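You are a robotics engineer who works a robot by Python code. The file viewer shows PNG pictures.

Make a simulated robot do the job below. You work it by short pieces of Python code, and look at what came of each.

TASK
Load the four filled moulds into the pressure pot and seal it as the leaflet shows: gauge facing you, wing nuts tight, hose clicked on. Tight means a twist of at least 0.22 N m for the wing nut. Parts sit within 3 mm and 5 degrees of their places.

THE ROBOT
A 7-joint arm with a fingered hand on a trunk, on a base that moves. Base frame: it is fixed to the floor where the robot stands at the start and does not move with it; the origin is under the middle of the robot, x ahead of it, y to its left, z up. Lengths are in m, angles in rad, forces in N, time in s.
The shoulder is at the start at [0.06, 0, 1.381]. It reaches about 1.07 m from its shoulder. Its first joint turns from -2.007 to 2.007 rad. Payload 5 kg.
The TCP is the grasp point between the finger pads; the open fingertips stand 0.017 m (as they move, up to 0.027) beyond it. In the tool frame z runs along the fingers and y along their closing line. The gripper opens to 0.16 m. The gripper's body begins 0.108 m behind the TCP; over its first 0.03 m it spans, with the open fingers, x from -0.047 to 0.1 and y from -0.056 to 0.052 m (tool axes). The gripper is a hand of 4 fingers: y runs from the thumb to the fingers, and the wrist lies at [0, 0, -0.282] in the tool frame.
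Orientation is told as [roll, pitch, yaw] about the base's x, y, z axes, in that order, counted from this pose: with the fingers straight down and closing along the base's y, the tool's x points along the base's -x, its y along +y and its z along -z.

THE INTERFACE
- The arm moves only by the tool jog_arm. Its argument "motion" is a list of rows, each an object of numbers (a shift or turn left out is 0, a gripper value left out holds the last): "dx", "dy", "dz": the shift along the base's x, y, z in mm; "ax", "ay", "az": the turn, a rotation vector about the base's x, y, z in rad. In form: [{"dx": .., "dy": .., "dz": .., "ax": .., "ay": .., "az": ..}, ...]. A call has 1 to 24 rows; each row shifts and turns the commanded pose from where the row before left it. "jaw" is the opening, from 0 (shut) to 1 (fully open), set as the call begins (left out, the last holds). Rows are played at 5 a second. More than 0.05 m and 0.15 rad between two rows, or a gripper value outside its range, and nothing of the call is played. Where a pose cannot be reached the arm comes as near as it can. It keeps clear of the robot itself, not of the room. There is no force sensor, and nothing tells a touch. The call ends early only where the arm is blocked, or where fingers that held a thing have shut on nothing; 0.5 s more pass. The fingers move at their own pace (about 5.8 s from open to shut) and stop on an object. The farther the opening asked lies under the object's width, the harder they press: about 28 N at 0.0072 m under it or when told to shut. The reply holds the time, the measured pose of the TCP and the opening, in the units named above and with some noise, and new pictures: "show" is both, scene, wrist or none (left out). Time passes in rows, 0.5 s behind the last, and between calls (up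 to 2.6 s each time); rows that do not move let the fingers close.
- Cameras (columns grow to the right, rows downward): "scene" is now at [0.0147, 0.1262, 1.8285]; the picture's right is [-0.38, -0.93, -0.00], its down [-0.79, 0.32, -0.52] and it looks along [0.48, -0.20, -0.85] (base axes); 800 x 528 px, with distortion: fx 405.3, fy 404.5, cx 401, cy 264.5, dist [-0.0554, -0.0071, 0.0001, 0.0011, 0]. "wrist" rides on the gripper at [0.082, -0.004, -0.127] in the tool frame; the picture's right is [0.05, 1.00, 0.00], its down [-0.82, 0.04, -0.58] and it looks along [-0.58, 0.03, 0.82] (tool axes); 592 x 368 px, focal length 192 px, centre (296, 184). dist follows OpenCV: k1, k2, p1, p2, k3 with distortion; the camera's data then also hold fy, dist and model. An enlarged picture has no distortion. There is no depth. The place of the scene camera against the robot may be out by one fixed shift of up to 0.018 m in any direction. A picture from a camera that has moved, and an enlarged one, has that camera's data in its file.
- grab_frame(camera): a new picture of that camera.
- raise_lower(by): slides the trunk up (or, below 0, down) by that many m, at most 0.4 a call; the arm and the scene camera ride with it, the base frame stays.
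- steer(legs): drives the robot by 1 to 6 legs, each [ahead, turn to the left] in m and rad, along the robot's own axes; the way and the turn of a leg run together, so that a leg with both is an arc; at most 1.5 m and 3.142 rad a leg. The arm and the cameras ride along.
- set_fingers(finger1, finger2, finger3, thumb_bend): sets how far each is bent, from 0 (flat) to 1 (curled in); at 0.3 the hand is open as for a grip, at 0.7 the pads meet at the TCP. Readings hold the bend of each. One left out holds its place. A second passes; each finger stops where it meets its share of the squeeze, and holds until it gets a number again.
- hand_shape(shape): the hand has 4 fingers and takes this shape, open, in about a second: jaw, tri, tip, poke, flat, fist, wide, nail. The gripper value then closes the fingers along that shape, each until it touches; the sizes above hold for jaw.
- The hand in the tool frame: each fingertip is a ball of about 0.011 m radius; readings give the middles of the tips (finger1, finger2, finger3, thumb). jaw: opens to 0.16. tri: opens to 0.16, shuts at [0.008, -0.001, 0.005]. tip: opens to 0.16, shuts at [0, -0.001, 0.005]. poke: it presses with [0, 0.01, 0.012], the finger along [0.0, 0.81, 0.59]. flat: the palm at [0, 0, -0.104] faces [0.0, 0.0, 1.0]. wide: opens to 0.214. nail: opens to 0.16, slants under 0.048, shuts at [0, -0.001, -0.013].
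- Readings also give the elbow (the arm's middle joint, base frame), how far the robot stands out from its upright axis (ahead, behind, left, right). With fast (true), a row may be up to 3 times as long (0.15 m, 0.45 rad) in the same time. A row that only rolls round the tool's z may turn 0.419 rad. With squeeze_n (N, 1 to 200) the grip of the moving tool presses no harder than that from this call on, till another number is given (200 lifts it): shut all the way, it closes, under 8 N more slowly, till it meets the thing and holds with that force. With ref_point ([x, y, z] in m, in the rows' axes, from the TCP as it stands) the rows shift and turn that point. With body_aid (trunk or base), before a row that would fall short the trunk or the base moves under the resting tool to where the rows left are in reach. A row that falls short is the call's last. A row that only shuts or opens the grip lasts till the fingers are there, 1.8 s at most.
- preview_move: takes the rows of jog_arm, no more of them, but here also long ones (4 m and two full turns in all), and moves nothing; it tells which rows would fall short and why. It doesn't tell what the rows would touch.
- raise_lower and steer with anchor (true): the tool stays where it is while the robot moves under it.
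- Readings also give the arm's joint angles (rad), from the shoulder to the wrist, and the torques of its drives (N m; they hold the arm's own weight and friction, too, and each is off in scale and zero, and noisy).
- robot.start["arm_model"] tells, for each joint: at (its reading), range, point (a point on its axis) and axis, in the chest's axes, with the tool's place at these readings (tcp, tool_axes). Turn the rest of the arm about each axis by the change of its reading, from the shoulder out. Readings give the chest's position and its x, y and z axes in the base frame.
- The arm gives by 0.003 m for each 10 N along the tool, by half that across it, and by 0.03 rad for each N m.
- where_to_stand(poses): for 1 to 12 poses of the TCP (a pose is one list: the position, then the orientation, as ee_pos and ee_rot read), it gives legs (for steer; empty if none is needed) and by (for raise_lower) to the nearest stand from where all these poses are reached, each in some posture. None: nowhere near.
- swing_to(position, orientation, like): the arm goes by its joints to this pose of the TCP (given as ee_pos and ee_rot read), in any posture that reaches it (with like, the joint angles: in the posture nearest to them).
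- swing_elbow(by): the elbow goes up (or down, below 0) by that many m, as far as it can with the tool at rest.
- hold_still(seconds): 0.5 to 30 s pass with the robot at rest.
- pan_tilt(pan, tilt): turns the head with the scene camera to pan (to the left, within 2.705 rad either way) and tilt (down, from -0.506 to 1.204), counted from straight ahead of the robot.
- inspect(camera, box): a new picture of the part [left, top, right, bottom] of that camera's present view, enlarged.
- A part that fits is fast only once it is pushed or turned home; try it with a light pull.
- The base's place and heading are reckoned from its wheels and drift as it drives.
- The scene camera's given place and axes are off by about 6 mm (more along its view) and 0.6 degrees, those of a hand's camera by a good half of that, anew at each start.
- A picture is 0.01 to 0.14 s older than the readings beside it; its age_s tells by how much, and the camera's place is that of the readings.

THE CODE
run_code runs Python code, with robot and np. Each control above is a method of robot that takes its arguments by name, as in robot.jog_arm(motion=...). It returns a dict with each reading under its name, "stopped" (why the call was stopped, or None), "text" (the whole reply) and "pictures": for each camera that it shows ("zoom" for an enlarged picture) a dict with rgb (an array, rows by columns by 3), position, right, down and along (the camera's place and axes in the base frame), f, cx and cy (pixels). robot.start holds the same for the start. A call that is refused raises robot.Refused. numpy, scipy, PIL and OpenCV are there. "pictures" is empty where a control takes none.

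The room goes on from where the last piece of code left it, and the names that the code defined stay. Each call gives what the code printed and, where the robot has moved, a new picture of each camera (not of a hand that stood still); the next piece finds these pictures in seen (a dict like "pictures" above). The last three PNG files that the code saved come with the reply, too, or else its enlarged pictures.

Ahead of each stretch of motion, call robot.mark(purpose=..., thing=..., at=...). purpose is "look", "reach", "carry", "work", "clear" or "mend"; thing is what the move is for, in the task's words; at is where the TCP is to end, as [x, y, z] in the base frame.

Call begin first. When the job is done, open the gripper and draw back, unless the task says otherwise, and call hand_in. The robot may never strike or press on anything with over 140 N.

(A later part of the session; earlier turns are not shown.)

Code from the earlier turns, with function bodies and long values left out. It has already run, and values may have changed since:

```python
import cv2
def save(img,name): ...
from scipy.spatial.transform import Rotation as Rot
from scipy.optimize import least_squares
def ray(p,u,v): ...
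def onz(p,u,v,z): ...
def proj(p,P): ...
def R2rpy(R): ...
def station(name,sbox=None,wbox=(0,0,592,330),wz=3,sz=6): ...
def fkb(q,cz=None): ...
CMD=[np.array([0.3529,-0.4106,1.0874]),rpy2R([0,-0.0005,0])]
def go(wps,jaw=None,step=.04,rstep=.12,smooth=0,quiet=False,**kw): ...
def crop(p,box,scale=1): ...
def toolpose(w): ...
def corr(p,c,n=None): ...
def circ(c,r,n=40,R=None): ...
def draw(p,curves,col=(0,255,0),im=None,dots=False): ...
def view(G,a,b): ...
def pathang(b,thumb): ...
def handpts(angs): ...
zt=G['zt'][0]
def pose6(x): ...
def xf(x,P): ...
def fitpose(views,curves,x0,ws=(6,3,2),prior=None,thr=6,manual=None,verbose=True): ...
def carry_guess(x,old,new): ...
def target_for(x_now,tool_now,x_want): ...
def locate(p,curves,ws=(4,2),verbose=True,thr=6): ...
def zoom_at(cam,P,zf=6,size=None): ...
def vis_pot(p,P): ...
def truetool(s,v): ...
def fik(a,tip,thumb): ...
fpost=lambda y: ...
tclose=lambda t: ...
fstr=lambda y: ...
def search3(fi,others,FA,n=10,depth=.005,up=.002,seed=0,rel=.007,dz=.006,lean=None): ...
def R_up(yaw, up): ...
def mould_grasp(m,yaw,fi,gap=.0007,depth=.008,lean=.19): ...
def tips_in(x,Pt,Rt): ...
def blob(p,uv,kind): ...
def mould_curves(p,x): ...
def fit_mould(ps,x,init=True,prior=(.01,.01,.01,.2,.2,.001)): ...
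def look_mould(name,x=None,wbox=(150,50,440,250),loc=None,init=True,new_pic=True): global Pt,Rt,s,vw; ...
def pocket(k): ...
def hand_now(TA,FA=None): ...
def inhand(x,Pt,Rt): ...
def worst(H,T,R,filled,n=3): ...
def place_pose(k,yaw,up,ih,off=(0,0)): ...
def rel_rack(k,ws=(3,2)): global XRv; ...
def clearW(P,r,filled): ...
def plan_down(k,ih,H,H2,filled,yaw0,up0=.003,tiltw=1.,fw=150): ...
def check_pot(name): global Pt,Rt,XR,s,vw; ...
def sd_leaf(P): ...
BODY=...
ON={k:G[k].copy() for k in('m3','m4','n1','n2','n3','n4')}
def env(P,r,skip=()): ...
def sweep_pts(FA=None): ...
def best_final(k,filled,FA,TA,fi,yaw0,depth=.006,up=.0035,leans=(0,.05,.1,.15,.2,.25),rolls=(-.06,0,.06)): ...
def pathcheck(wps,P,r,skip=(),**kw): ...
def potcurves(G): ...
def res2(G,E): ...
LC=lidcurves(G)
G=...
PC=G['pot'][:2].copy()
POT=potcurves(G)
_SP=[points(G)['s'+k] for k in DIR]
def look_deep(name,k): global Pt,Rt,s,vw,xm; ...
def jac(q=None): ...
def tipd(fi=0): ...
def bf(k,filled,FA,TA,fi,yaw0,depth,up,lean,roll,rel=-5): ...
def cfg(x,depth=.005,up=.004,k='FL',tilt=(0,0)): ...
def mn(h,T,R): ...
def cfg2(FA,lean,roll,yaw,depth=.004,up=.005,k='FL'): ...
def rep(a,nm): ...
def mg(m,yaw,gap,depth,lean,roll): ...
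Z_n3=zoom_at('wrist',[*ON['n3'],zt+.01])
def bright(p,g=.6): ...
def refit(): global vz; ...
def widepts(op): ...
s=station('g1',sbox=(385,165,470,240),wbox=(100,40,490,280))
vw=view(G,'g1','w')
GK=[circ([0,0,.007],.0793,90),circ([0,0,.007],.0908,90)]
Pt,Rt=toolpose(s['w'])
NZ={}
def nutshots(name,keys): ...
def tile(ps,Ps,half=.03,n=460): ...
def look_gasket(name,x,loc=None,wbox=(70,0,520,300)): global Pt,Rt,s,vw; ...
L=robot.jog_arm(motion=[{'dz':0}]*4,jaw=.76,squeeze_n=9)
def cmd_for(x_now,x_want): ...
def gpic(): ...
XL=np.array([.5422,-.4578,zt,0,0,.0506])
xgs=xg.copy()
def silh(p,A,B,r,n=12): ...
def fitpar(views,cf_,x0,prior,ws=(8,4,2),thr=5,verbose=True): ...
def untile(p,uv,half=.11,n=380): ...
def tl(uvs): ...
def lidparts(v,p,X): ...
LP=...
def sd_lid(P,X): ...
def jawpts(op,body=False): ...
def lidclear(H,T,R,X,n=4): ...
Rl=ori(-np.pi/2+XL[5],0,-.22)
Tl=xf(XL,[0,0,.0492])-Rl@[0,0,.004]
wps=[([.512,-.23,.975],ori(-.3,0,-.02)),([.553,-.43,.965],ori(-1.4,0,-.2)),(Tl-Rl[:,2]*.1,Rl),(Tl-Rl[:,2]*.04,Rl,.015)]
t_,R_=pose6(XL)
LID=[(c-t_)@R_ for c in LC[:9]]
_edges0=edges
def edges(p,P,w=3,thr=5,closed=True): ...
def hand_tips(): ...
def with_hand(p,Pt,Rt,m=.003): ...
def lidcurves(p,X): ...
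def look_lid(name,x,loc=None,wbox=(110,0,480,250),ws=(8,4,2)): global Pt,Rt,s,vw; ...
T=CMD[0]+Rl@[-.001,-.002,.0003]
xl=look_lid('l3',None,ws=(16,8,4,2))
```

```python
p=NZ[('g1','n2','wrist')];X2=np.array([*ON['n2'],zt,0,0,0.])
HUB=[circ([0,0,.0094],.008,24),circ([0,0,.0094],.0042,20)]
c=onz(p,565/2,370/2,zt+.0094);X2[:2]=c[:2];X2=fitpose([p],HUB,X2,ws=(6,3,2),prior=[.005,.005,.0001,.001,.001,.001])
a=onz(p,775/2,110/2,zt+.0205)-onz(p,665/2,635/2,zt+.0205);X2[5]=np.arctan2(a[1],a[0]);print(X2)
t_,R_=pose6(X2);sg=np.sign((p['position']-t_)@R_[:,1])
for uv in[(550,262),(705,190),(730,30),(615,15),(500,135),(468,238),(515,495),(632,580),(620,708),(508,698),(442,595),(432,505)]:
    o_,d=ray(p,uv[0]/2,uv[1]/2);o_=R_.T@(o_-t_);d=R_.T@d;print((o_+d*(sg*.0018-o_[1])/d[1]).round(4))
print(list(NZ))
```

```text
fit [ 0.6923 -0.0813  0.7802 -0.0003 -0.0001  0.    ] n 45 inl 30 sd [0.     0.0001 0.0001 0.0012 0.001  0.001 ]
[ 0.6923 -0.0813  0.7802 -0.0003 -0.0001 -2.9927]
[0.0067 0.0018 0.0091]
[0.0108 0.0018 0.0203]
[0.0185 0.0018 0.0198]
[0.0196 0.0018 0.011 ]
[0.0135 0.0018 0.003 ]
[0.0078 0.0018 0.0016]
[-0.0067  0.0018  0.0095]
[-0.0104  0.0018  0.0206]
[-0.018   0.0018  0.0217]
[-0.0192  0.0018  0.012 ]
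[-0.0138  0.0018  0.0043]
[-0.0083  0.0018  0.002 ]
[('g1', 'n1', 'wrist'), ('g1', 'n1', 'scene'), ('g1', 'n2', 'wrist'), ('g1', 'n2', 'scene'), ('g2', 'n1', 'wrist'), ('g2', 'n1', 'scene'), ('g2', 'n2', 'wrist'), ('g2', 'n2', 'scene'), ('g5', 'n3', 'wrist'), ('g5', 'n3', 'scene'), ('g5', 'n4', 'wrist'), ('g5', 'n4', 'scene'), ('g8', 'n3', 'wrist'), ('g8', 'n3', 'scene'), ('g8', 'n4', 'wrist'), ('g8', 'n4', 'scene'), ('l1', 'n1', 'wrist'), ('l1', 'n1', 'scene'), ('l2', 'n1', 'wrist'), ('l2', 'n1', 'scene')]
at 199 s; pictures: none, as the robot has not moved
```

```python
NP=np.array([.008,.0094,.0042,.0018, .0066,.0105,.0210,.0184,.0210,.0196,.0115,.0137,.0036,.0018])
def nutprof(v): return np.array([[v[4],v[1]],[v[5],v[6]],[v[7],v[8]],[v[9],v[10]],[v[11],v[12]],[v[0]-.0002,v[13]]])
def sd_nut(Q,v=None,exact=False):
    v=NP if v is None else v;rho=np.hypot(Q[...,0],Q[...,1]);z=Q[...,2]
    a=np.maximum(rho-v[0],v[2]-rho);b=np.maximum(-z,z-v[1]);hub=np.hypot(np.maximum(a,0),np.maximum(b,0))+np.minimum(np.maximum(a,b),0)
    Pp=nutprof(v);E=np.roll(Pp,-1,0)-Pp;Nn=np.c_[-E[:,1],E[:,0]];Nn/=np.linalg.norm(Nn,axis=1)[:,None]
    q=np.stack([np.abs(Q[...,0]),z],-1)[...,None,:]-Pp;a=(q*Nn).sum(-1).max(-1)
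    if exact:
        t=np.clip((q*E).sum(-1)/(E*E).sum(1),0,1);a=np.where(a>0,np.linalg.norm(q-t[...,None]*E,axis=-1).min(-1),a)
    b=np.abs(Q[...,1])-v[3];wing=np.hypot(np.maximum(a,0),np.maximum(b,0))+np.minimum(np.maximum(a,b),0)
    return (hub,wing) if exact else np.minimum(hub,wing)
def nutcurves(v,p,X):
    t_,R_=pose6(np.array(X,float));o=R_.T@(p['position']-t_);a0=np.arctan2(o[1],o[0]);a=a0+np.linspace(-1.4,1.4,12)
    cs=[circ([0,0,v[1]],v[0],28),circ([0,0,v[1]],v[2],20),np.c_[v[0]*np.cos(a),v[0]*np.sin(a),0*a]]
    for b in(a0-np.pi/2,a0+np.pi/2): cs.append(np.linspace([v[0]*np.cos(b),v[0]*np.sin(b),.001],[v[0]*np.cos(b),v[0]*np.sin(b),v[1]-.001],4))
    Pp=nutprof(v)
    for sx in(1,-1):
        for i in range(5):
            e=np.linspace(Pp[i],Pp[i+1],7)[1:-1] if i<4 else np.linspace(Pp[i],Pp[i+1],5)[1:-1]
            for sy in(1,-1): cs.append(np.c_[sx*e[:,0],np.full(len(e),sy*v[3]),e[:,1]])
    return cs
def nuthide(Xs):
    def h(p,P):
        out=np.zeros(len(P),bool)
        for X in Xs:
            t_,R_=pose6(np.array(X,float));d=p['position']-P;d/=np.linalg.norm(d,axis=1)[:,None]
            Q=(P[:,None]+d[:,None]*np.arange(.0006,.04,.0008)[None,:,None]-t_)@R_;out|=(sd_nut(Q)<-.00005).any(1)
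        return out
    return h
def fit_nut(ps,X,ws=(6,3,2),prior=(.005,.005,.0005,.002,.002,.2),verbose=True):
    X=np.array(X,float)
    for w in ws:
        V=[dict(p,hide=nuthide([X])) for p in ps];X0=X.copy() if w==ws[0] else X0
        E=[[(c,)+edges(p,xf(X,c),w,6) for c in nutcurves(NP,p,X)] for p in V]
        C=[(p,np.vstack([c[ok] for c,ok,U,N in e]),np.vstack([U[ok] for c,ok,U,N in e]),np.vstack([N[ok] for c,ok,U,N in e])) for p,e in zip(V,E)]
        f=lambda x:np.r_[np.concatenate([((proj(p,xf(x,c))-U)*N).sum(1) for p,c,U,N in C if len(c)])/max(.6,w/5),(x-X0)/prior]
        sol=least_squares(f,X,loss='cauchy',x_scale=.001);X=sol.x
    if verbose: print('nut',X,len(sol.fun),(np.abs(sol.fun)<1).sum(),'sd',np.sqrt(np.diag(np.linalg.pinv(sol.jac.T@sol.jac))))
    return X
def draw_nut(p,X,sc=1):
    h=nuthide([X]);P=np.vstack([xf(X,c) for c in nutcurves(NP,p,X)]);P=P[~h(p,P)];im=p['rgb'].copy()
    for u in proj(p,P)-.5: cv2.circle(im,tuple((u*16).astype(int).tolist()),8,(0,255,0),-1,cv2.LINE_AA,4)
    return dict(p,rgb=im)
def brass(p):
    h=cv2.cvtColor(p['rgb'],cv2.COLOR_RGB2HSV);return (h[...,1]>165)&(h[...,0]>12)&(h[...,0]<28)
def init_nut(p,xy,z=None):
    m=brass(p).astype(np.float32);g=np.mgrid[-.02:.0201:.0012,-.008:.0081:.0012,0:.021:.002].reshape(3,-1).T;g=g[sd_nut(g)<0];best=(-1,);z=zt if z is None else z
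    for a in np.arange(-np.pi/2,np.pi/2,.06):
        Pw=xf([*xy,z,0,0,a],g)
        for dx in np.arange(-.003,.0031,.001):
            for dy in np.arange(-.003,.0031,.001):
                u=proj(p,Pw+[dx,dy,0]).astype(int);sc=m[np.clip(u[:,1],0,m.shape[0]-1),np.clip(u[:,0],0,m.shape[1]-1)].mean()
                if sc>best[0]: best=(sc,[xy[0]+dx,xy[1]+dy,z,0,0,a])
    return np.array(best[1])
NZ[('m4','n3','wrist')]=Z_n3
NX={};ims=[];Ps=[]
for key in NZ:
    if key in[('g1','n1','scene'),('g2','n1','scene'),('g5','n4','scene'),('g8','n4','scene'),('g2','n2','scene'),('g8','n3','scene'),('l2','n1','scene')]: continue
    print(key,end=' ');NX[key]=fit_nut([NZ[key]],init_nut(NZ[key],ON[key[1]]));ims.append(draw_nut(NZ[key],NX[key]));Ps.append(xf(NX[key],[0,0,.01]))
t=tile(ims,Ps,.032,300);rows=[t[:,i:i+1500] for i in range(0,t.shape[1],1500)];save(np.vstack([np.pad(r,((0,0),(0,1500-r.shape[1]),(0,0))) for r in rows]),'a.png')
```

```text
('g1', 'n1', 'wrist') nut [ 0.7078 -0.4018  0.7805 -0.0009 -0.     -0.5627] 109 64 sd [0.0001 0.0003 0.0003 0.002  0.0018 0.0023]
('g1', 'n2', 'wrist') nut [ 0.6922 -0.0816  0.7805 -0.0068 -0.0003  0.1782] 106 67 sd [0.0001 0.0002 0.0002 0.003  0.0019 0.0023]
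('g1', 'n2', 'scene') nut [ 0.6923 -0.079   0.7804  0.0003 -0.0002  0.1823] 118 104 sd [0.0004 0.0001 0.0005 0.002  0.002  0.0035]
('g2', 'n1', 'wrist') nut [ 0.7088 -0.401   0.7808 -0.001  -0.0034 -0.5596] 91 61 sd [0.0001 0.0004 0.0003 0.0018 0.003  0.0028]
('g2', 'n2', 'wrist') nut [ 0.6929 -0.0817  0.7818 -0.0078  0.0225  0.2013] 64 38 sd [0.0001 0.0002 0.0002 0.0028 0.0038 0.0049]
('g5', 'n3', 'wrist') nut [ 0.4426  0.047   0.7844 -0.0013 -0.0001 -0.2878] 129 86 sd [0.     0.0004 0.0004 0.0027 0.0018 0.0036]
('g5', 'n3', 'scene') nut [ 0.4426  0.0504  0.7803  0.0011 -0.0002 -0.2921] 127 106 sd [0.0002 0.0001 0.0005 0.0028 0.002  0.0032]
('g5', 'n4', 'wrist') nut [ 0.6692  0.2766  0.7806  0.0001  0.0007 -0.4891] 53 32 sd [0.0007 0.0012 0.0007 0.002  0.0023 0.0113]
('g8', 'n3', 'wrist') nut [ 0.4425  0.0471  0.7848 -0.001  -0.0004 -0.2872] 127 89 sd [0.     0.0004 0.0005 0.0024 0.002  0.0034]
('g8', 'n4', 'wrist') nut [ 0.6674  0.274   0.7845 -0.0002 -0.0007 -0.4929] 132 84 sd [0.0005 0.001  0.0006 0.0019 0.0022 0.0081]
('l1', 'n1', 'wrist') nut [ 0.7069 -0.4036  0.7821 -0.0048  0.0003 -0.5664] 116 65 sd [0.0003 0.0001 0.0004 0.0026 0.0019 0.0012]
('l1', 'n1', 'scene') nut [ 0.7077 -0.4026  0.7803  0.      0.0002 -0.5656] 122 99 sd [0.0004 0.0003 0.0005 0.002  0.002  0.0042]
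('l2', 'n1', 'wrist') nut [ 0.7056 -0.4038  0.7799 -0.0003 -0.0003 -0.4785] 57 36 sd [0.0003 0.0001 0.0004 0.002  0.002  0.0041]
('m4', 'n3', 'wrist') nut [ 0.4417  0.0494  0.7804  0.0159 -0.0002 -0.2845] 117 85 sd [0.     0.     0.0004 0.0029 0.0019 0.0013]
at 199 s; pictures: a.png
```

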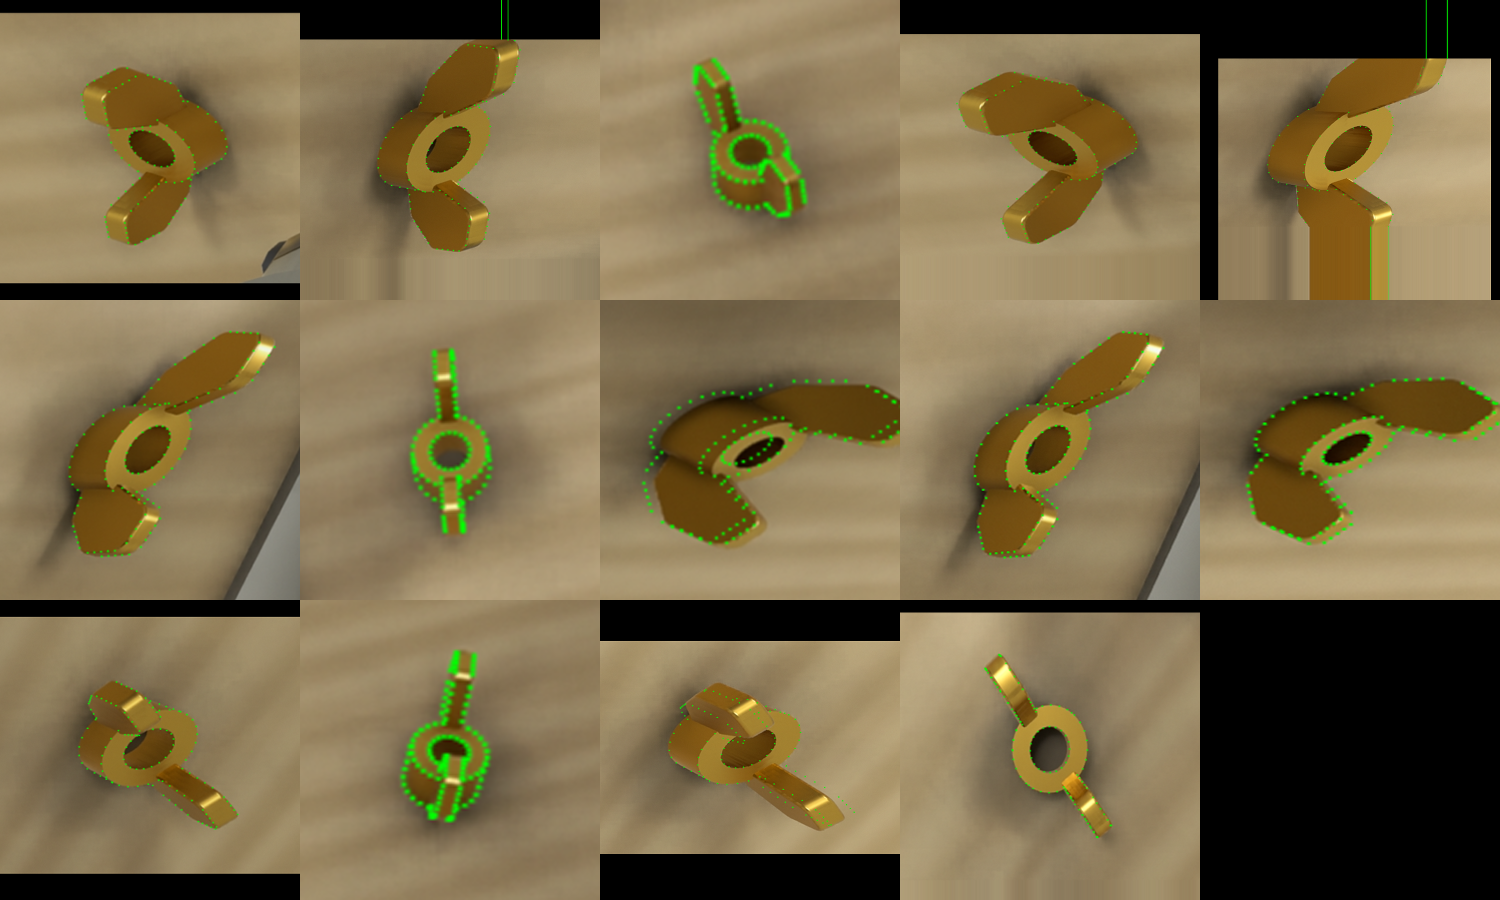

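```python
keys=[('g1','n1','wrist'),('g1','n2','wrist'),('g2','n1','wrist'),('g5','n3','wrist'),('g8','n3','wrist'),('l1','n1','wrist'),('m4','n3','wrist'),('g8','n4','wrist'),('g1','n2','scene'),('g5','n3','scene'),('l1','n1','scene')]
def to_table(p,X):
    c=xf(X,[0,0,.0094]);o=p['position'];c=o+(c-o)*(zt+.0094-o[2])/(c[2]-o[2]);return [c[0],c[1],X[5]]
x=np.r_[NP,np.ravel([to_table(NZ[k],NX[k]) for k in keys])];x0=x.copy()
XX=lambda x,i:[x[14+3*i],x[15+3*i],zt,0,0,x[16+3*i]]
for w in(6,4,3,2):
    NP=x[:14].copy();E=[]
    for i,k in enumerate(keys):
        p=dict(NZ[k],hide=nuthide([XX(x,i)]));e=[edges(p,xf(XX(x,i),c),w,6) for c in nutcurves(NP,p,XX(x,i))];E.append([np.concatenate([a[j] for a in e]) for j in range(3)])
    def f(x): return np.r_[np.concatenate([((proj(NZ[k],xf(XX(x,i),np.vstack(nutcurves(x[:14],NZ[k],XX(x,i)))))-E[i][1])*E[i][2]).sum(1)[E[i][0]] for i,k in enumerate(keys)])/max(.6,w/5),(x-x0)[:14]/.002]
    sol=least_squares(f,x,loss='cauchy',x_scale=.001,max_nfev=15);x=sol.x;print(w,len(sol.fun),(abs(sol.fun)<1).sum())
NP=x[:14].copy();print((NP*1000).round(2))
for i,k in enumerate(keys): NX[k]=np.array(XX(x,i));print(k,NX[k])
save(tile([draw_nut(NZ[k],NX[k]) for k in keys[:3:2]+keys[5:6]],[xf(NX[k],[0,0,.01]) for k in keys[:3:2]+keys[5:6]],.025,520),'a.png')
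```

```text
6 1301 1086
4 1319 1048
3 1303 977
2 1245 997
[ 7.97  9.89  4.26  1.77  6.6  10.98 21.54 18.82 21.43 19.8  12.   13.93  4.16  1.46]
('g1', 'n1', 'wrist') [ 0.7078 -0.4016  0.7803  0.      0.     -0.5697]
('g1', 'n2', 'wrist') [ 0.6922 -0.0816  0.7803  0.      0.      0.1786]
('g2', 'n1', 'wrist') [ 0.7088 -0.4011  0.7803  0.      0.     -0.5673]
('g5', 'n3', 'wrist') [ 0.4428  0.0502  0.7803  0.      0.     -0.2875]
('g8', 'n3', 'wrist') [ 0.4428  0.0503  0.7803  0.      0.     -0.2885]
('l1', 'n1', 'wrist') [ 0.7078 -0.4037  0.7803  0.      0.     -0.5649]
('m4', 'n3', 'wrist') [ 0.4417  0.0493  0.7803  0.      0.     -0.2734]
('g8', 'n4', 'wrist') [ 0.6705  0.2798  0.7803  0.      0.     -0.4915]
('g1', 'n2', 'scene') [ 0.692  -0.079   0.7803  0.      0.      0.1768]
('g5', 'n3', 'scene') [ 0.4425  0.0504  0.7803  0.      0.     -0.29  ]
('l1', 'n1', 'scene') [ 0.7074 -0.4023  0.7803  0.      0.     -0.5675]
at 199 s; pictures: a.png
```

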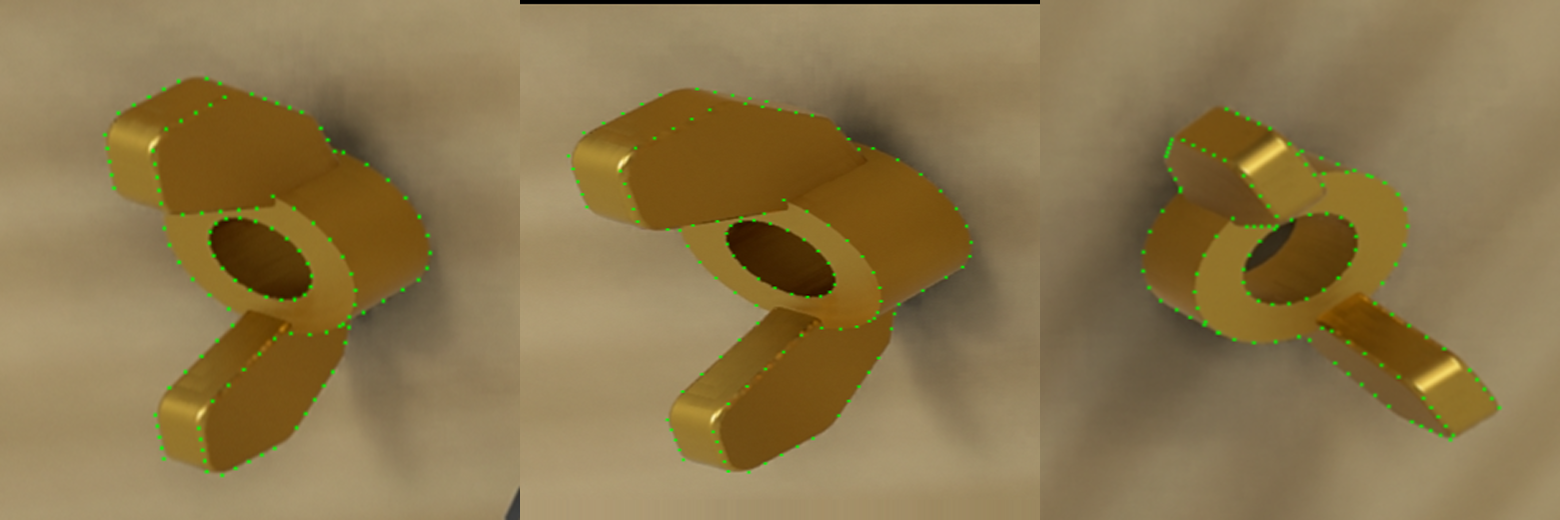

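```python
NUT={'n1':np.array([.7076,-.4025,zt,0,0,-.567]),'n2':np.array([.6922,-.0795,zt,0,0,.178]),'n3':np.array([.4427,.0503,zt,0,0,-.288]),'n4':np.array([.6705,.280,zt,0,0,-.49])}
PY=-.0254;ZST=zt+.148
T,R=target_for(xl,(Pt,Rt),[*PC,ZST+.025,0,0,PY]);R=R@Rt.T@CMD[1];T=T-[0,.0005,.001];print(T,R2rpy(R))
go([(CMD[0]+[0,0,.03],None,.012),([.54,-.45,.97],None),([.533,-.40,1.015],None),(T+[.003,-.03,.01],R),(T,R,.012)],step=.025,smooth=2)
s=station('l4',sbox=(405,185,515,300),wbox=(110,0,480,250),wz=4);new=toolpose(s['w']);xl=carry_guess(xl,(Pt,Rt),new);Pt,Rt=new
vw=view(G,'l4','w');vs=view(G,'l4','s')
save(draw(vw,[xf(xl,c) for c in LID],dots=True,im=draw(vw,POT[2:],(255,0,0),dots=True)),'a.png')
v2=crop(vs,(0,0,2000,2000),1.6);save(draw(v2,[xf(xl,c) for c in LID],dots=True,im=draw(v2,POT[2:],(255,0,0),dots=True)),'b.png')
```

```text
[ 0.5096 -0.1883  1.0058] [-0.2208  0.0013 -1.6027]
t 203.8 stop None pos [0.5075, -0.1884, 1.0083] rot [-0.222, 0.008, -1.602] w 0.0093 | cmd [ 0.5096 -0.1883  1.0058] [-0.2208  0.0013 -1.6027]
  q [0.693, 0.539, 0.34, 1.998, -0.59, 1.016, -0.384] tau [0.26, -25.04, 6.91, -7.34, 0.47, 0.57, 0.16] elbow [0.3059, -0.1382, 1.5742] chest 1.2596
  tips [[0.0302, 0.0143, 0.0057], [-0.0004, 0.0146, 0.006], [-0.03, 0.015, 0.0041], [-0.0004, -0.0161, 0.0036]] [0.68, 0.68, 0.68, 0.68]
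at 204 s; pictures: scene, wrist, a.png, b.png
```

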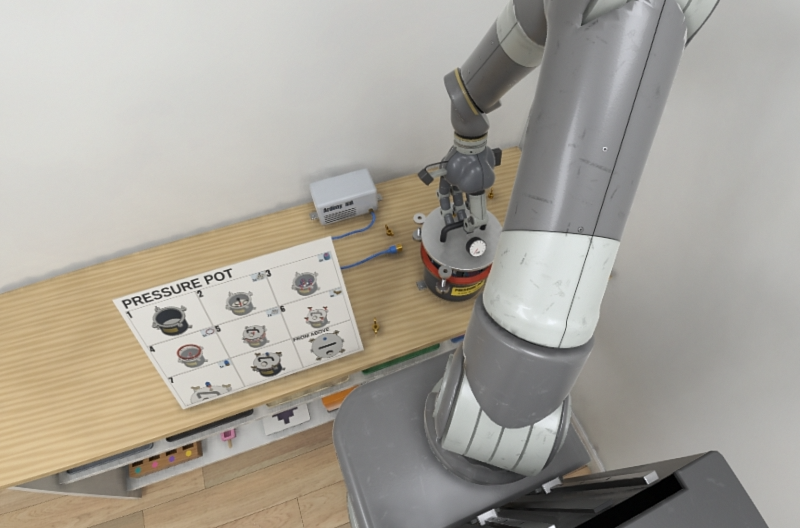

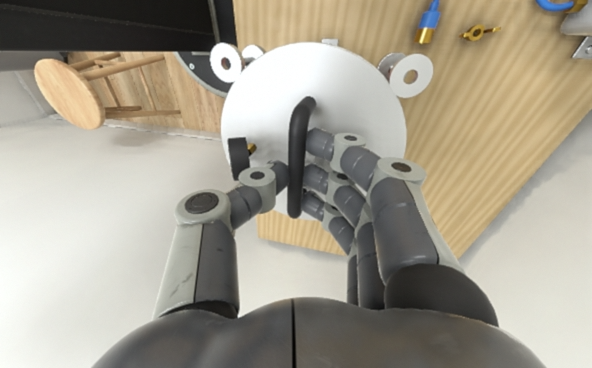

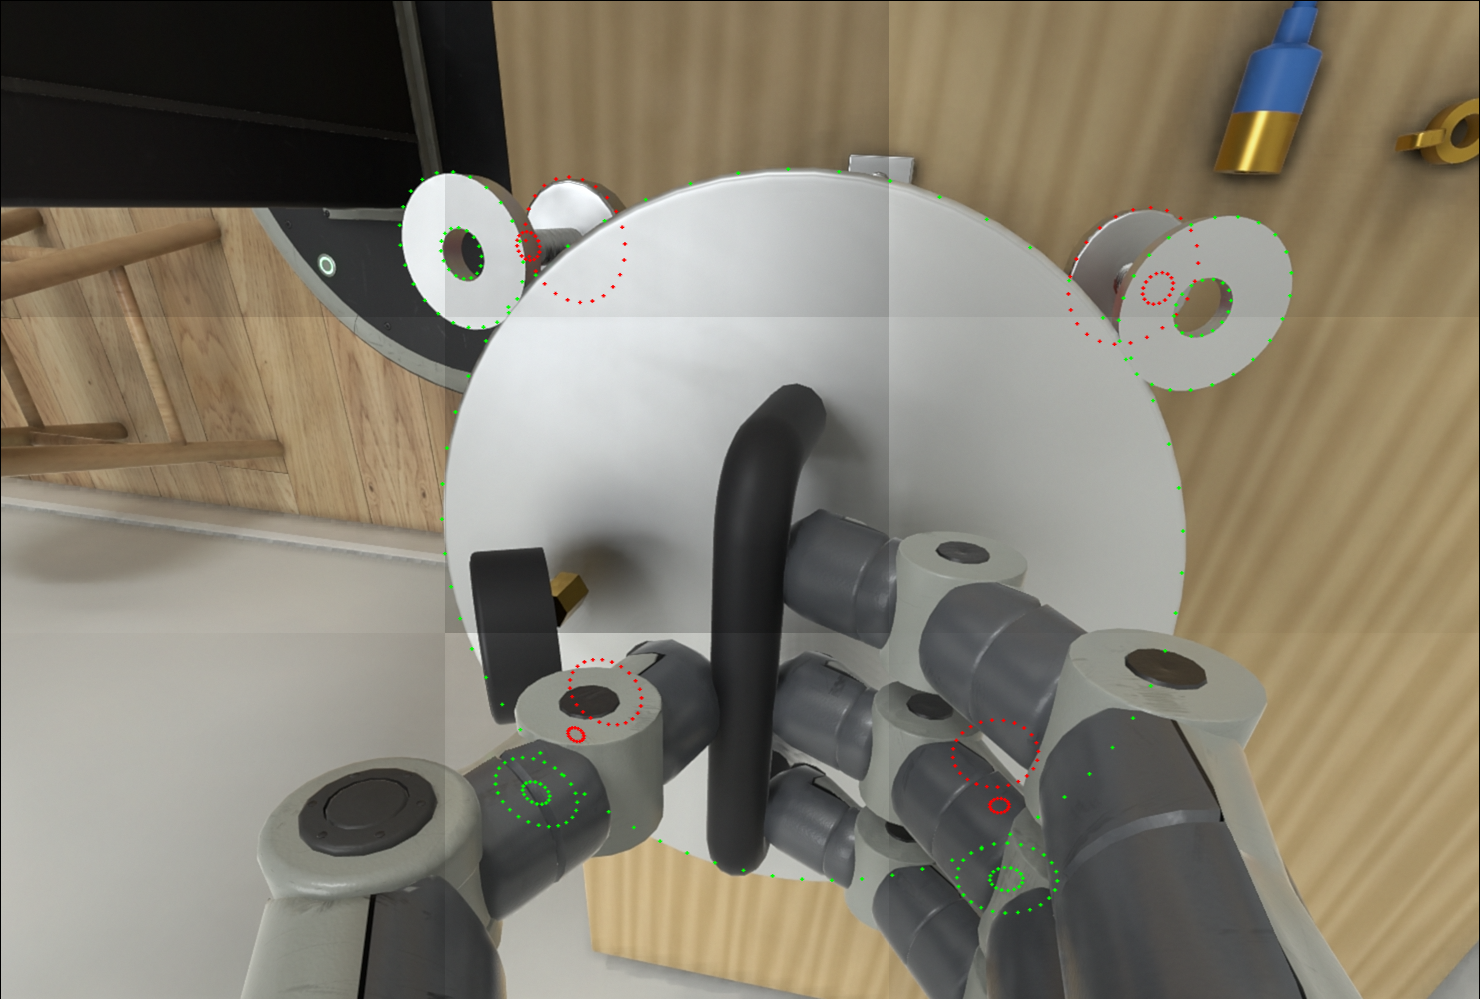

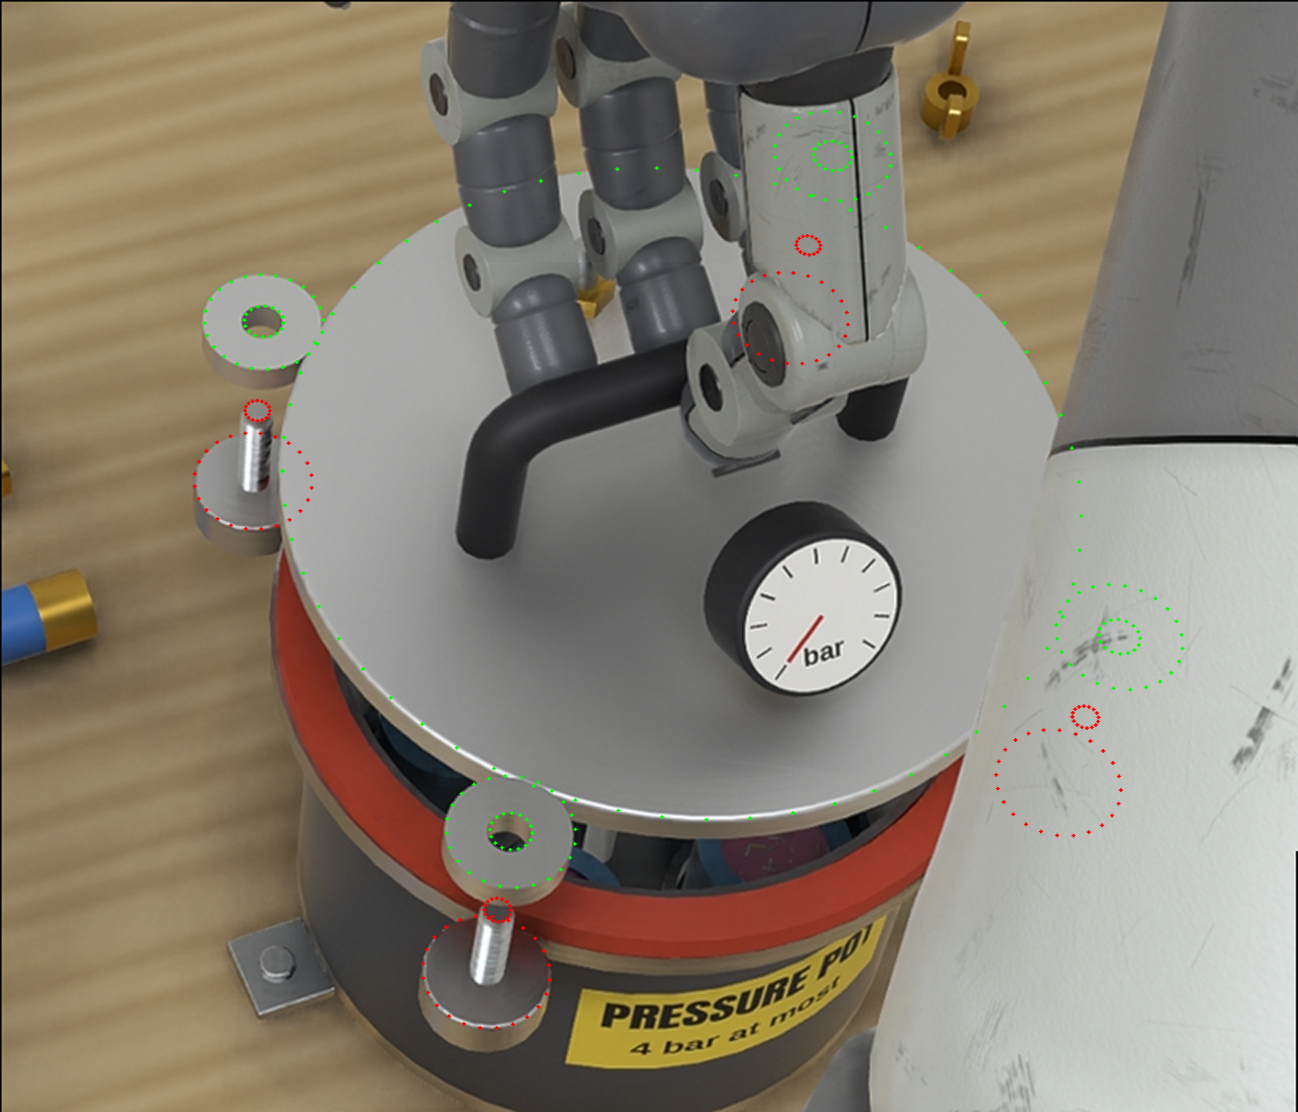

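```python
EARS=np.array([c.mean(0)[:2] for c in LID[1:5]])
def lidhide(X,m=.0006):
    t_,R_=pose6(np.array(X,float))
    def h(p,P):
        o=R_.T@(p['position']-t_);Q=(P-t_)@R_;out=np.zeros(len(P),bool)
        for z in(0,.0036,.0072):
            f=(z-Q[:,2])/(o[2]-Q[:,2]);A=Q[:,:2]+(o[:2]-Q[:,:2])*f[:,None];d=np.linalg.norm(A[:,None]-EARS,axis=2).min(1)
            out|=(f>.002)&((np.linalg.norm(A,axis=1)<.0918+m)|((d<.014+m)&(d>.0046-m/3)))
        return out
    return h
def potcurves(p):
    cs=POT[2:]+[xf(xgs,c) for c in GK]
    for c in _SP: cs+=silh(p,[c[0],c[1],zt+.121],[c[0],c[1],zt+.145],.0039,10)
    for k,X in NUT.items(): cs+=[xf(X,c) for c in nutcurves(NP,p,X)[:2]]
    return cs
def joint(views,objc,x0,fixc,hide,prior,ws=(6,3,2),verbose=True,ohide=None):
    z7=np.zeros(7);x=np.r_[x0,np.zeros(6*len(views))];x0=x.copy();pr=np.r_[prior,np.concatenate([[.001]*3+[.002]*3 if p['cam']=='wrist' else [.0005]*3+[.0003]*3 for p in views])]
    for w in ws:
        D=[]
        for i,p in enumerate(views):
            q=corr(p,z7,x[6+6*i:12+6*i]);pk=lambda E:[np.vstack([e[j][e[1]] for e in E]) for j in(0,2,3)]
            q1=dict(q,hide=ohide(x[:6])) if ohide else q
            D.append((pk([(c,)+edges(q1,xf(x[:6],c),w,6) for c in objc(q,x[:6])]),pk([(c,)+edges(dict(q,hide=hide(x[:6])),c,w,6) for c in fixc(q)])))
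        def f(x):
            r=[]
            for i,p in enumerate(views):
                q=corr(p,z7,x[6+6*i:12+6*i]);(c,U,N),(c2,U2,N2)=D[i]
                if len(c): r.append(((proj(q,xf(x[:6],c))-U)*N).sum(1))
                if len(c2): r.append(((proj(q,c2)-U2)*N2).sum(1))
            return np.r_[np.concatenate(r)/max(.6,w/5),(x-x0)/pr]
        sol=least_squares(f,x,loss='cauchy',x_scale=.001);x=sol.x
    if verbose: print('joint n',[(len(a[0]),len(b[0])) for a,b in D],'inl',(abs(sol.fun)<1).sum(),'sd',np.sqrt(np.diag(np.linalg.pinv(sol.jac.T@sol.jac)))[:6],'cams',x[6:])
    out=[dict(corr(p,z7,x[6+6*i:12+6*i]),n=x[6+6*i:12+6*i]) for i,p in enumerate(views)];return x[:6],out
def arm_occ(p,Pt,Rt):
    pts=fkb(L['joint angles'])[2];P,r,_=hand_tips();A=np.vstack([np.linspace(pts[1],pts[3],14)])
    return dict(p,occ=(np.vstack([P[:72]@Rt.T+Pt,BODY[:,:3]@Rt.T+Pt,A]),np.r_[r[:72]+.003,BODY[:,3],np.full(len(A),.06)]))
def look_lid2(name,new_pic=True,x=None):
    global s,vw,vs,Pt,Rt,xl
    if new_pic: s=station(name,sbox=(405,185,515,300),wbox=(195,10,500,225),wz=5)
    new=toolpose(s['w']);xl=carry_guess(xl,(Pt,Rt),new) if x is None else np.array(x,float)
    xl,(vw,vs)=joint([with_hand(view(G,name,'w'),*new),arm_occ(view(G,name,'s'),*new)],lidcurves,xl,potcurves,lidhide,[.01]*3+[.1]*3)
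    Pt,Rt=truetool(s,vw);print('err',Pt-CMD[0],Rot.from_matrix(Rt@CMD[1].T).as_rotvec(),'\nlid off',xl-[*PC,ZST,0,0,PY],'handle in tool',Rt.T@(xf(xl,[0,0,.0492])-Pt),'up',Rt.T@pose6(xl)[1][:,2])
    for e,c in zip(EARS,_SP): print((xf(xl,[*e,0])-[c[0],c[1],ZST])*1000)
    for v,nm,sc in((vw,'a.png',1),(vs,'b.png',1.6)):
        v2=crop(v,(0,0,3000,3000),sc);h=lidhide(xl);P=np.vstack(potcurves(v2));save(draw(v2,[xf(xl,c) for c in LID],dots=True,im=draw(v2,[P[~h(v2,P)]],(255,0,0),dots=True)),nm)
look_lid2('l4',False)
CPL={'l4w':corr(zoom_at('wrist',[.627,-.07,zt+.01]),np.zeros(7),vw['n']),'l4s':corr(zoom_at('scene',[.627,-.07,zt+.01]),np.zeros(7),vs['n'])}
```

```text
joint n [(120, 48), (119, 149)] inl 354 sd [0.0001 0.0001 0.0002 0.0011 0.0006 0.0005] cams [ 0.0003  0.0009 -0.0001 -0.0018  0.0003 -0.0015 -0.0003  0.0001  0.0008  0.0003 -0.     -0.0002]
err [0.0007 0.0005 0.0026] [ 0.002   0.0008 -0.0005] 
lid off [ 0.0009 -0.0002  0.0266 -0.0026 -0.0048 -0.0023] handle in tool [-0.0008 -0.0009  0.0047] up [ 0.0058 -0.2246 -0.9744]
[ 1.1279 -0.2377 26.7866]
[ 0.9491  0.0892 26.064 ]
[ 0.6204 -0.0908 26.4317]
[ 0.7992 -0.4177 27.1543]
at 204 s; pictures: a.png, b.png
```

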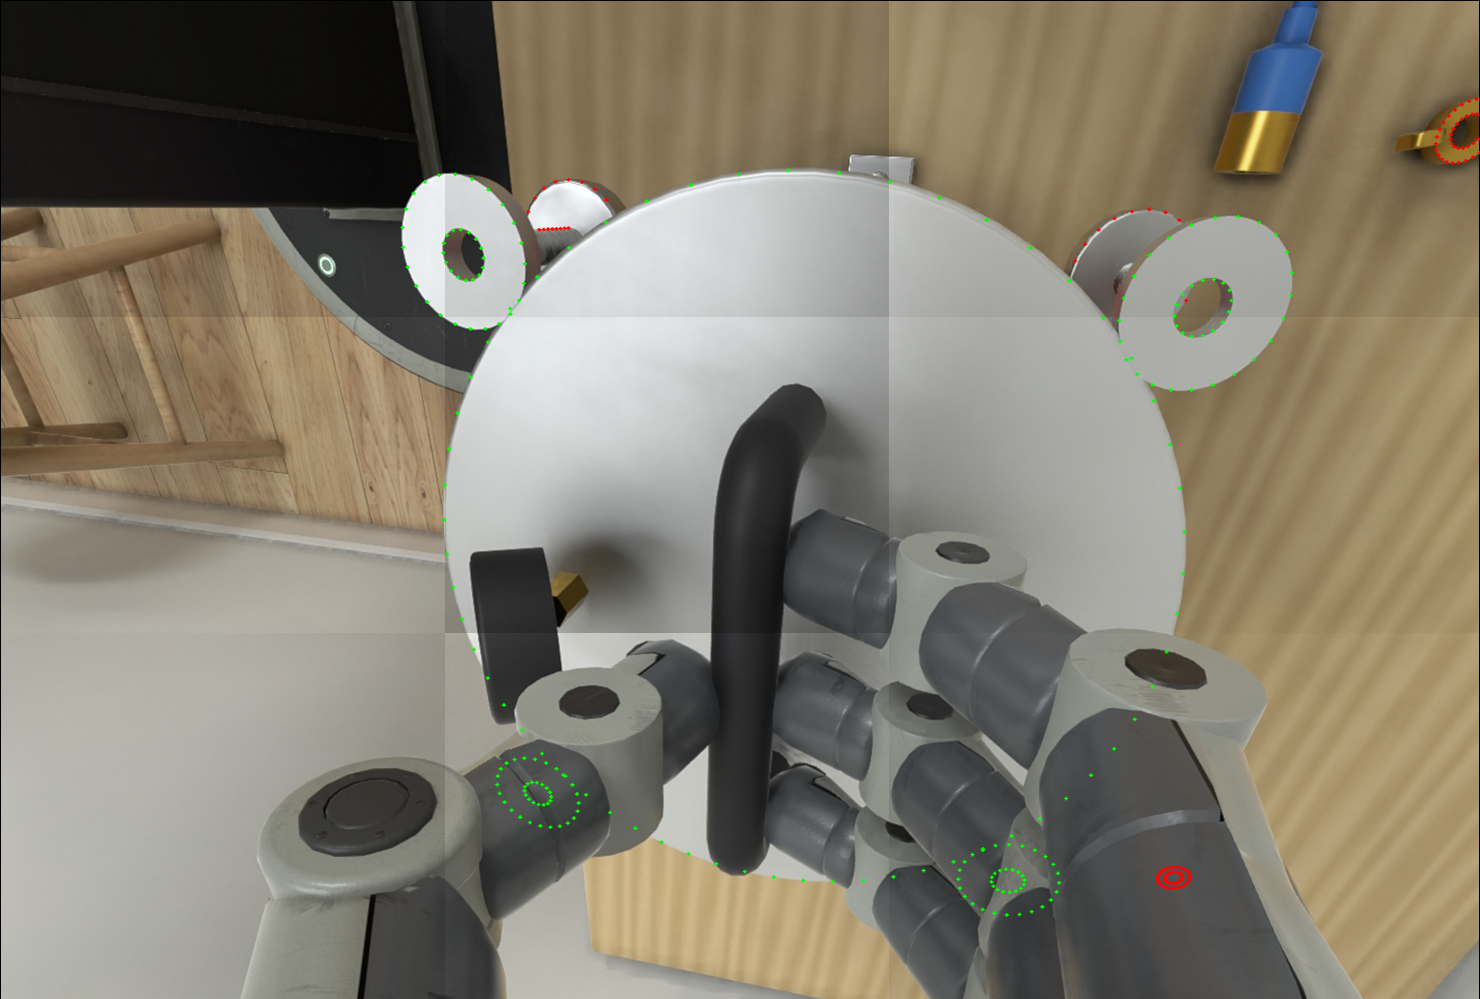

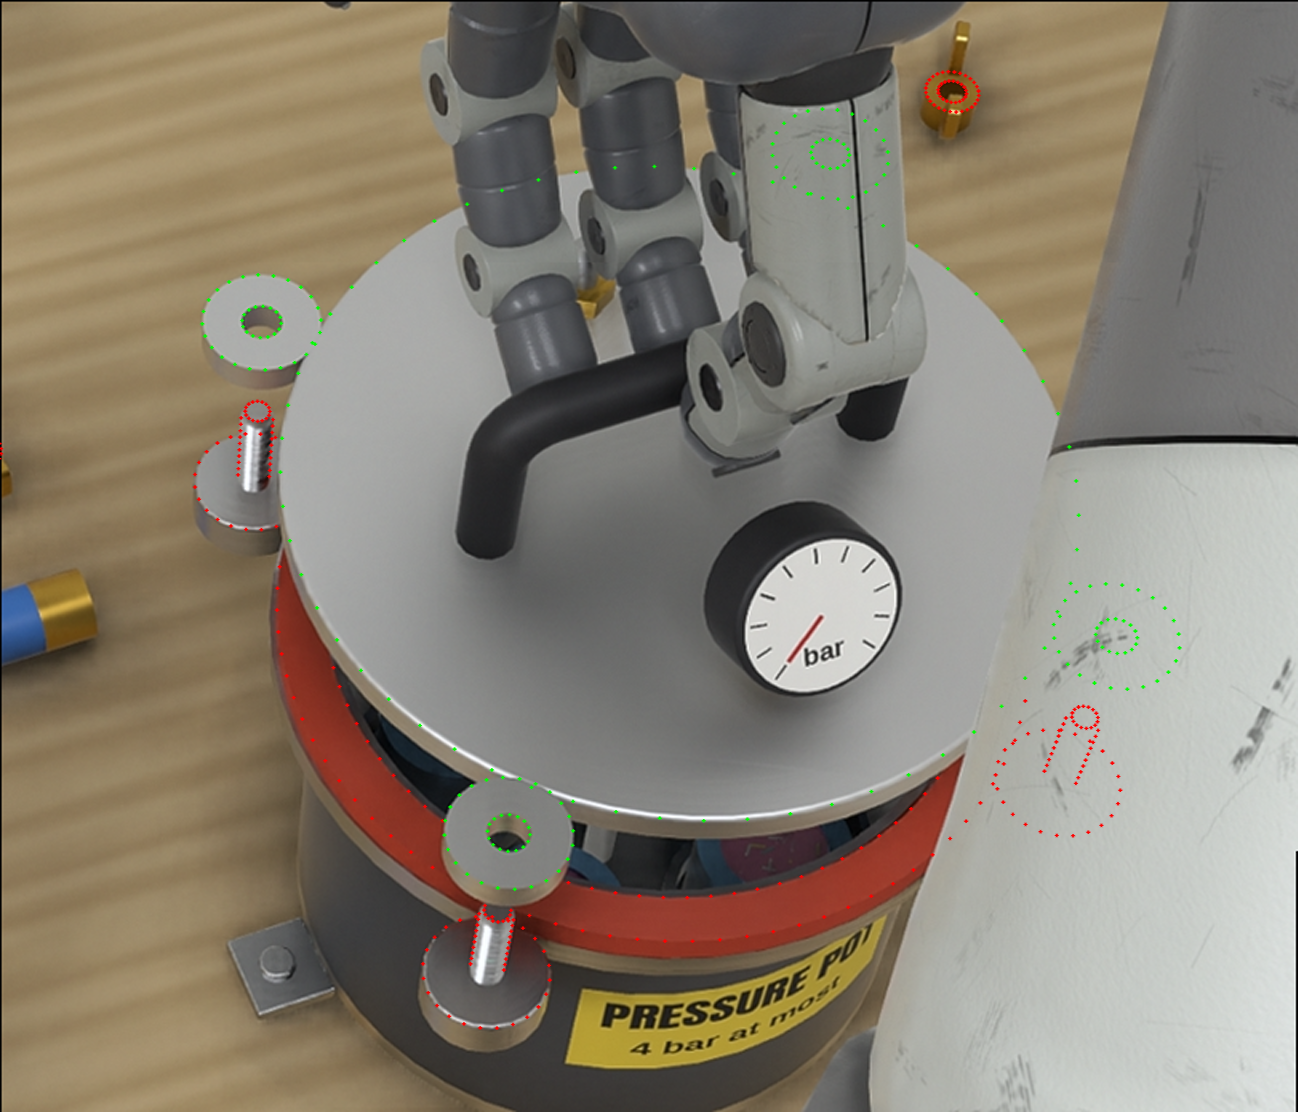

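```python
T,R=cmd_for(xl,[*PC,ZST+.002,0,0,PY]);print(T-CMD[0])
go([(T+[0,0,.006],R,.0065),(T,R)],step=.002)
look_lid2('l5')
```

```text
[-0.0006  0.0001 -0.0246]
t 205.3 stop None pos [0.5101, -0.1877, 0.982] rot [-0.222, 0.008, -1.604] w 0.0093 | cmd [ 0.509  -0.1882  0.9812] [-0.2257  0.0038 -1.6005]
  q [0.675, 0.593, 0.323, 1.995, -0.597, 0.958, -0.344] tau [-0.46, -26.09, 6.73, -7.18, 0.24, 0.46, 0.16] elbow [0.3218, -0.1413, 1.5595] chest 1.2596
  tips [[0.0302, 0.0143, 0.0057], [-0.0004, 0.0146, 0.006], [-0.0297, 0.0148, 0.0065], [-0.0004, -0.0161, 0.0036]] [0.68, 0.68, 0.68, 0.68]
joint n [(111, 64), (120, 64)] inl 300 sd [0.0001 0.     0.0001 0.001  0.0006 0.0005] cams [ 0.0015  0.0019  0.     -0.0028  0.0018 -0.001  -0.0004  0.0004  0.0008  0.0001 -0.0001 -0.0003]
err [0.0027 0.0014 0.0014] [-0.0004 -0.003  -0.0039] 
lid off [ 0.002   0.0008  0.0008 -0.0025  0.0002 -0.0031] handle in tool [-0.0008 -0.001   0.0047] up [ 0.0061 -0.2207 -0.9753]
[2.3051 0.6867 0.5834]
[2.1281 1.1379 0.6079]
[1.6769 0.9613 0.9859]
[1.854  0.5101 0.9614]
at 205 s; pictures: scene, wrist, a.png, b.png
```

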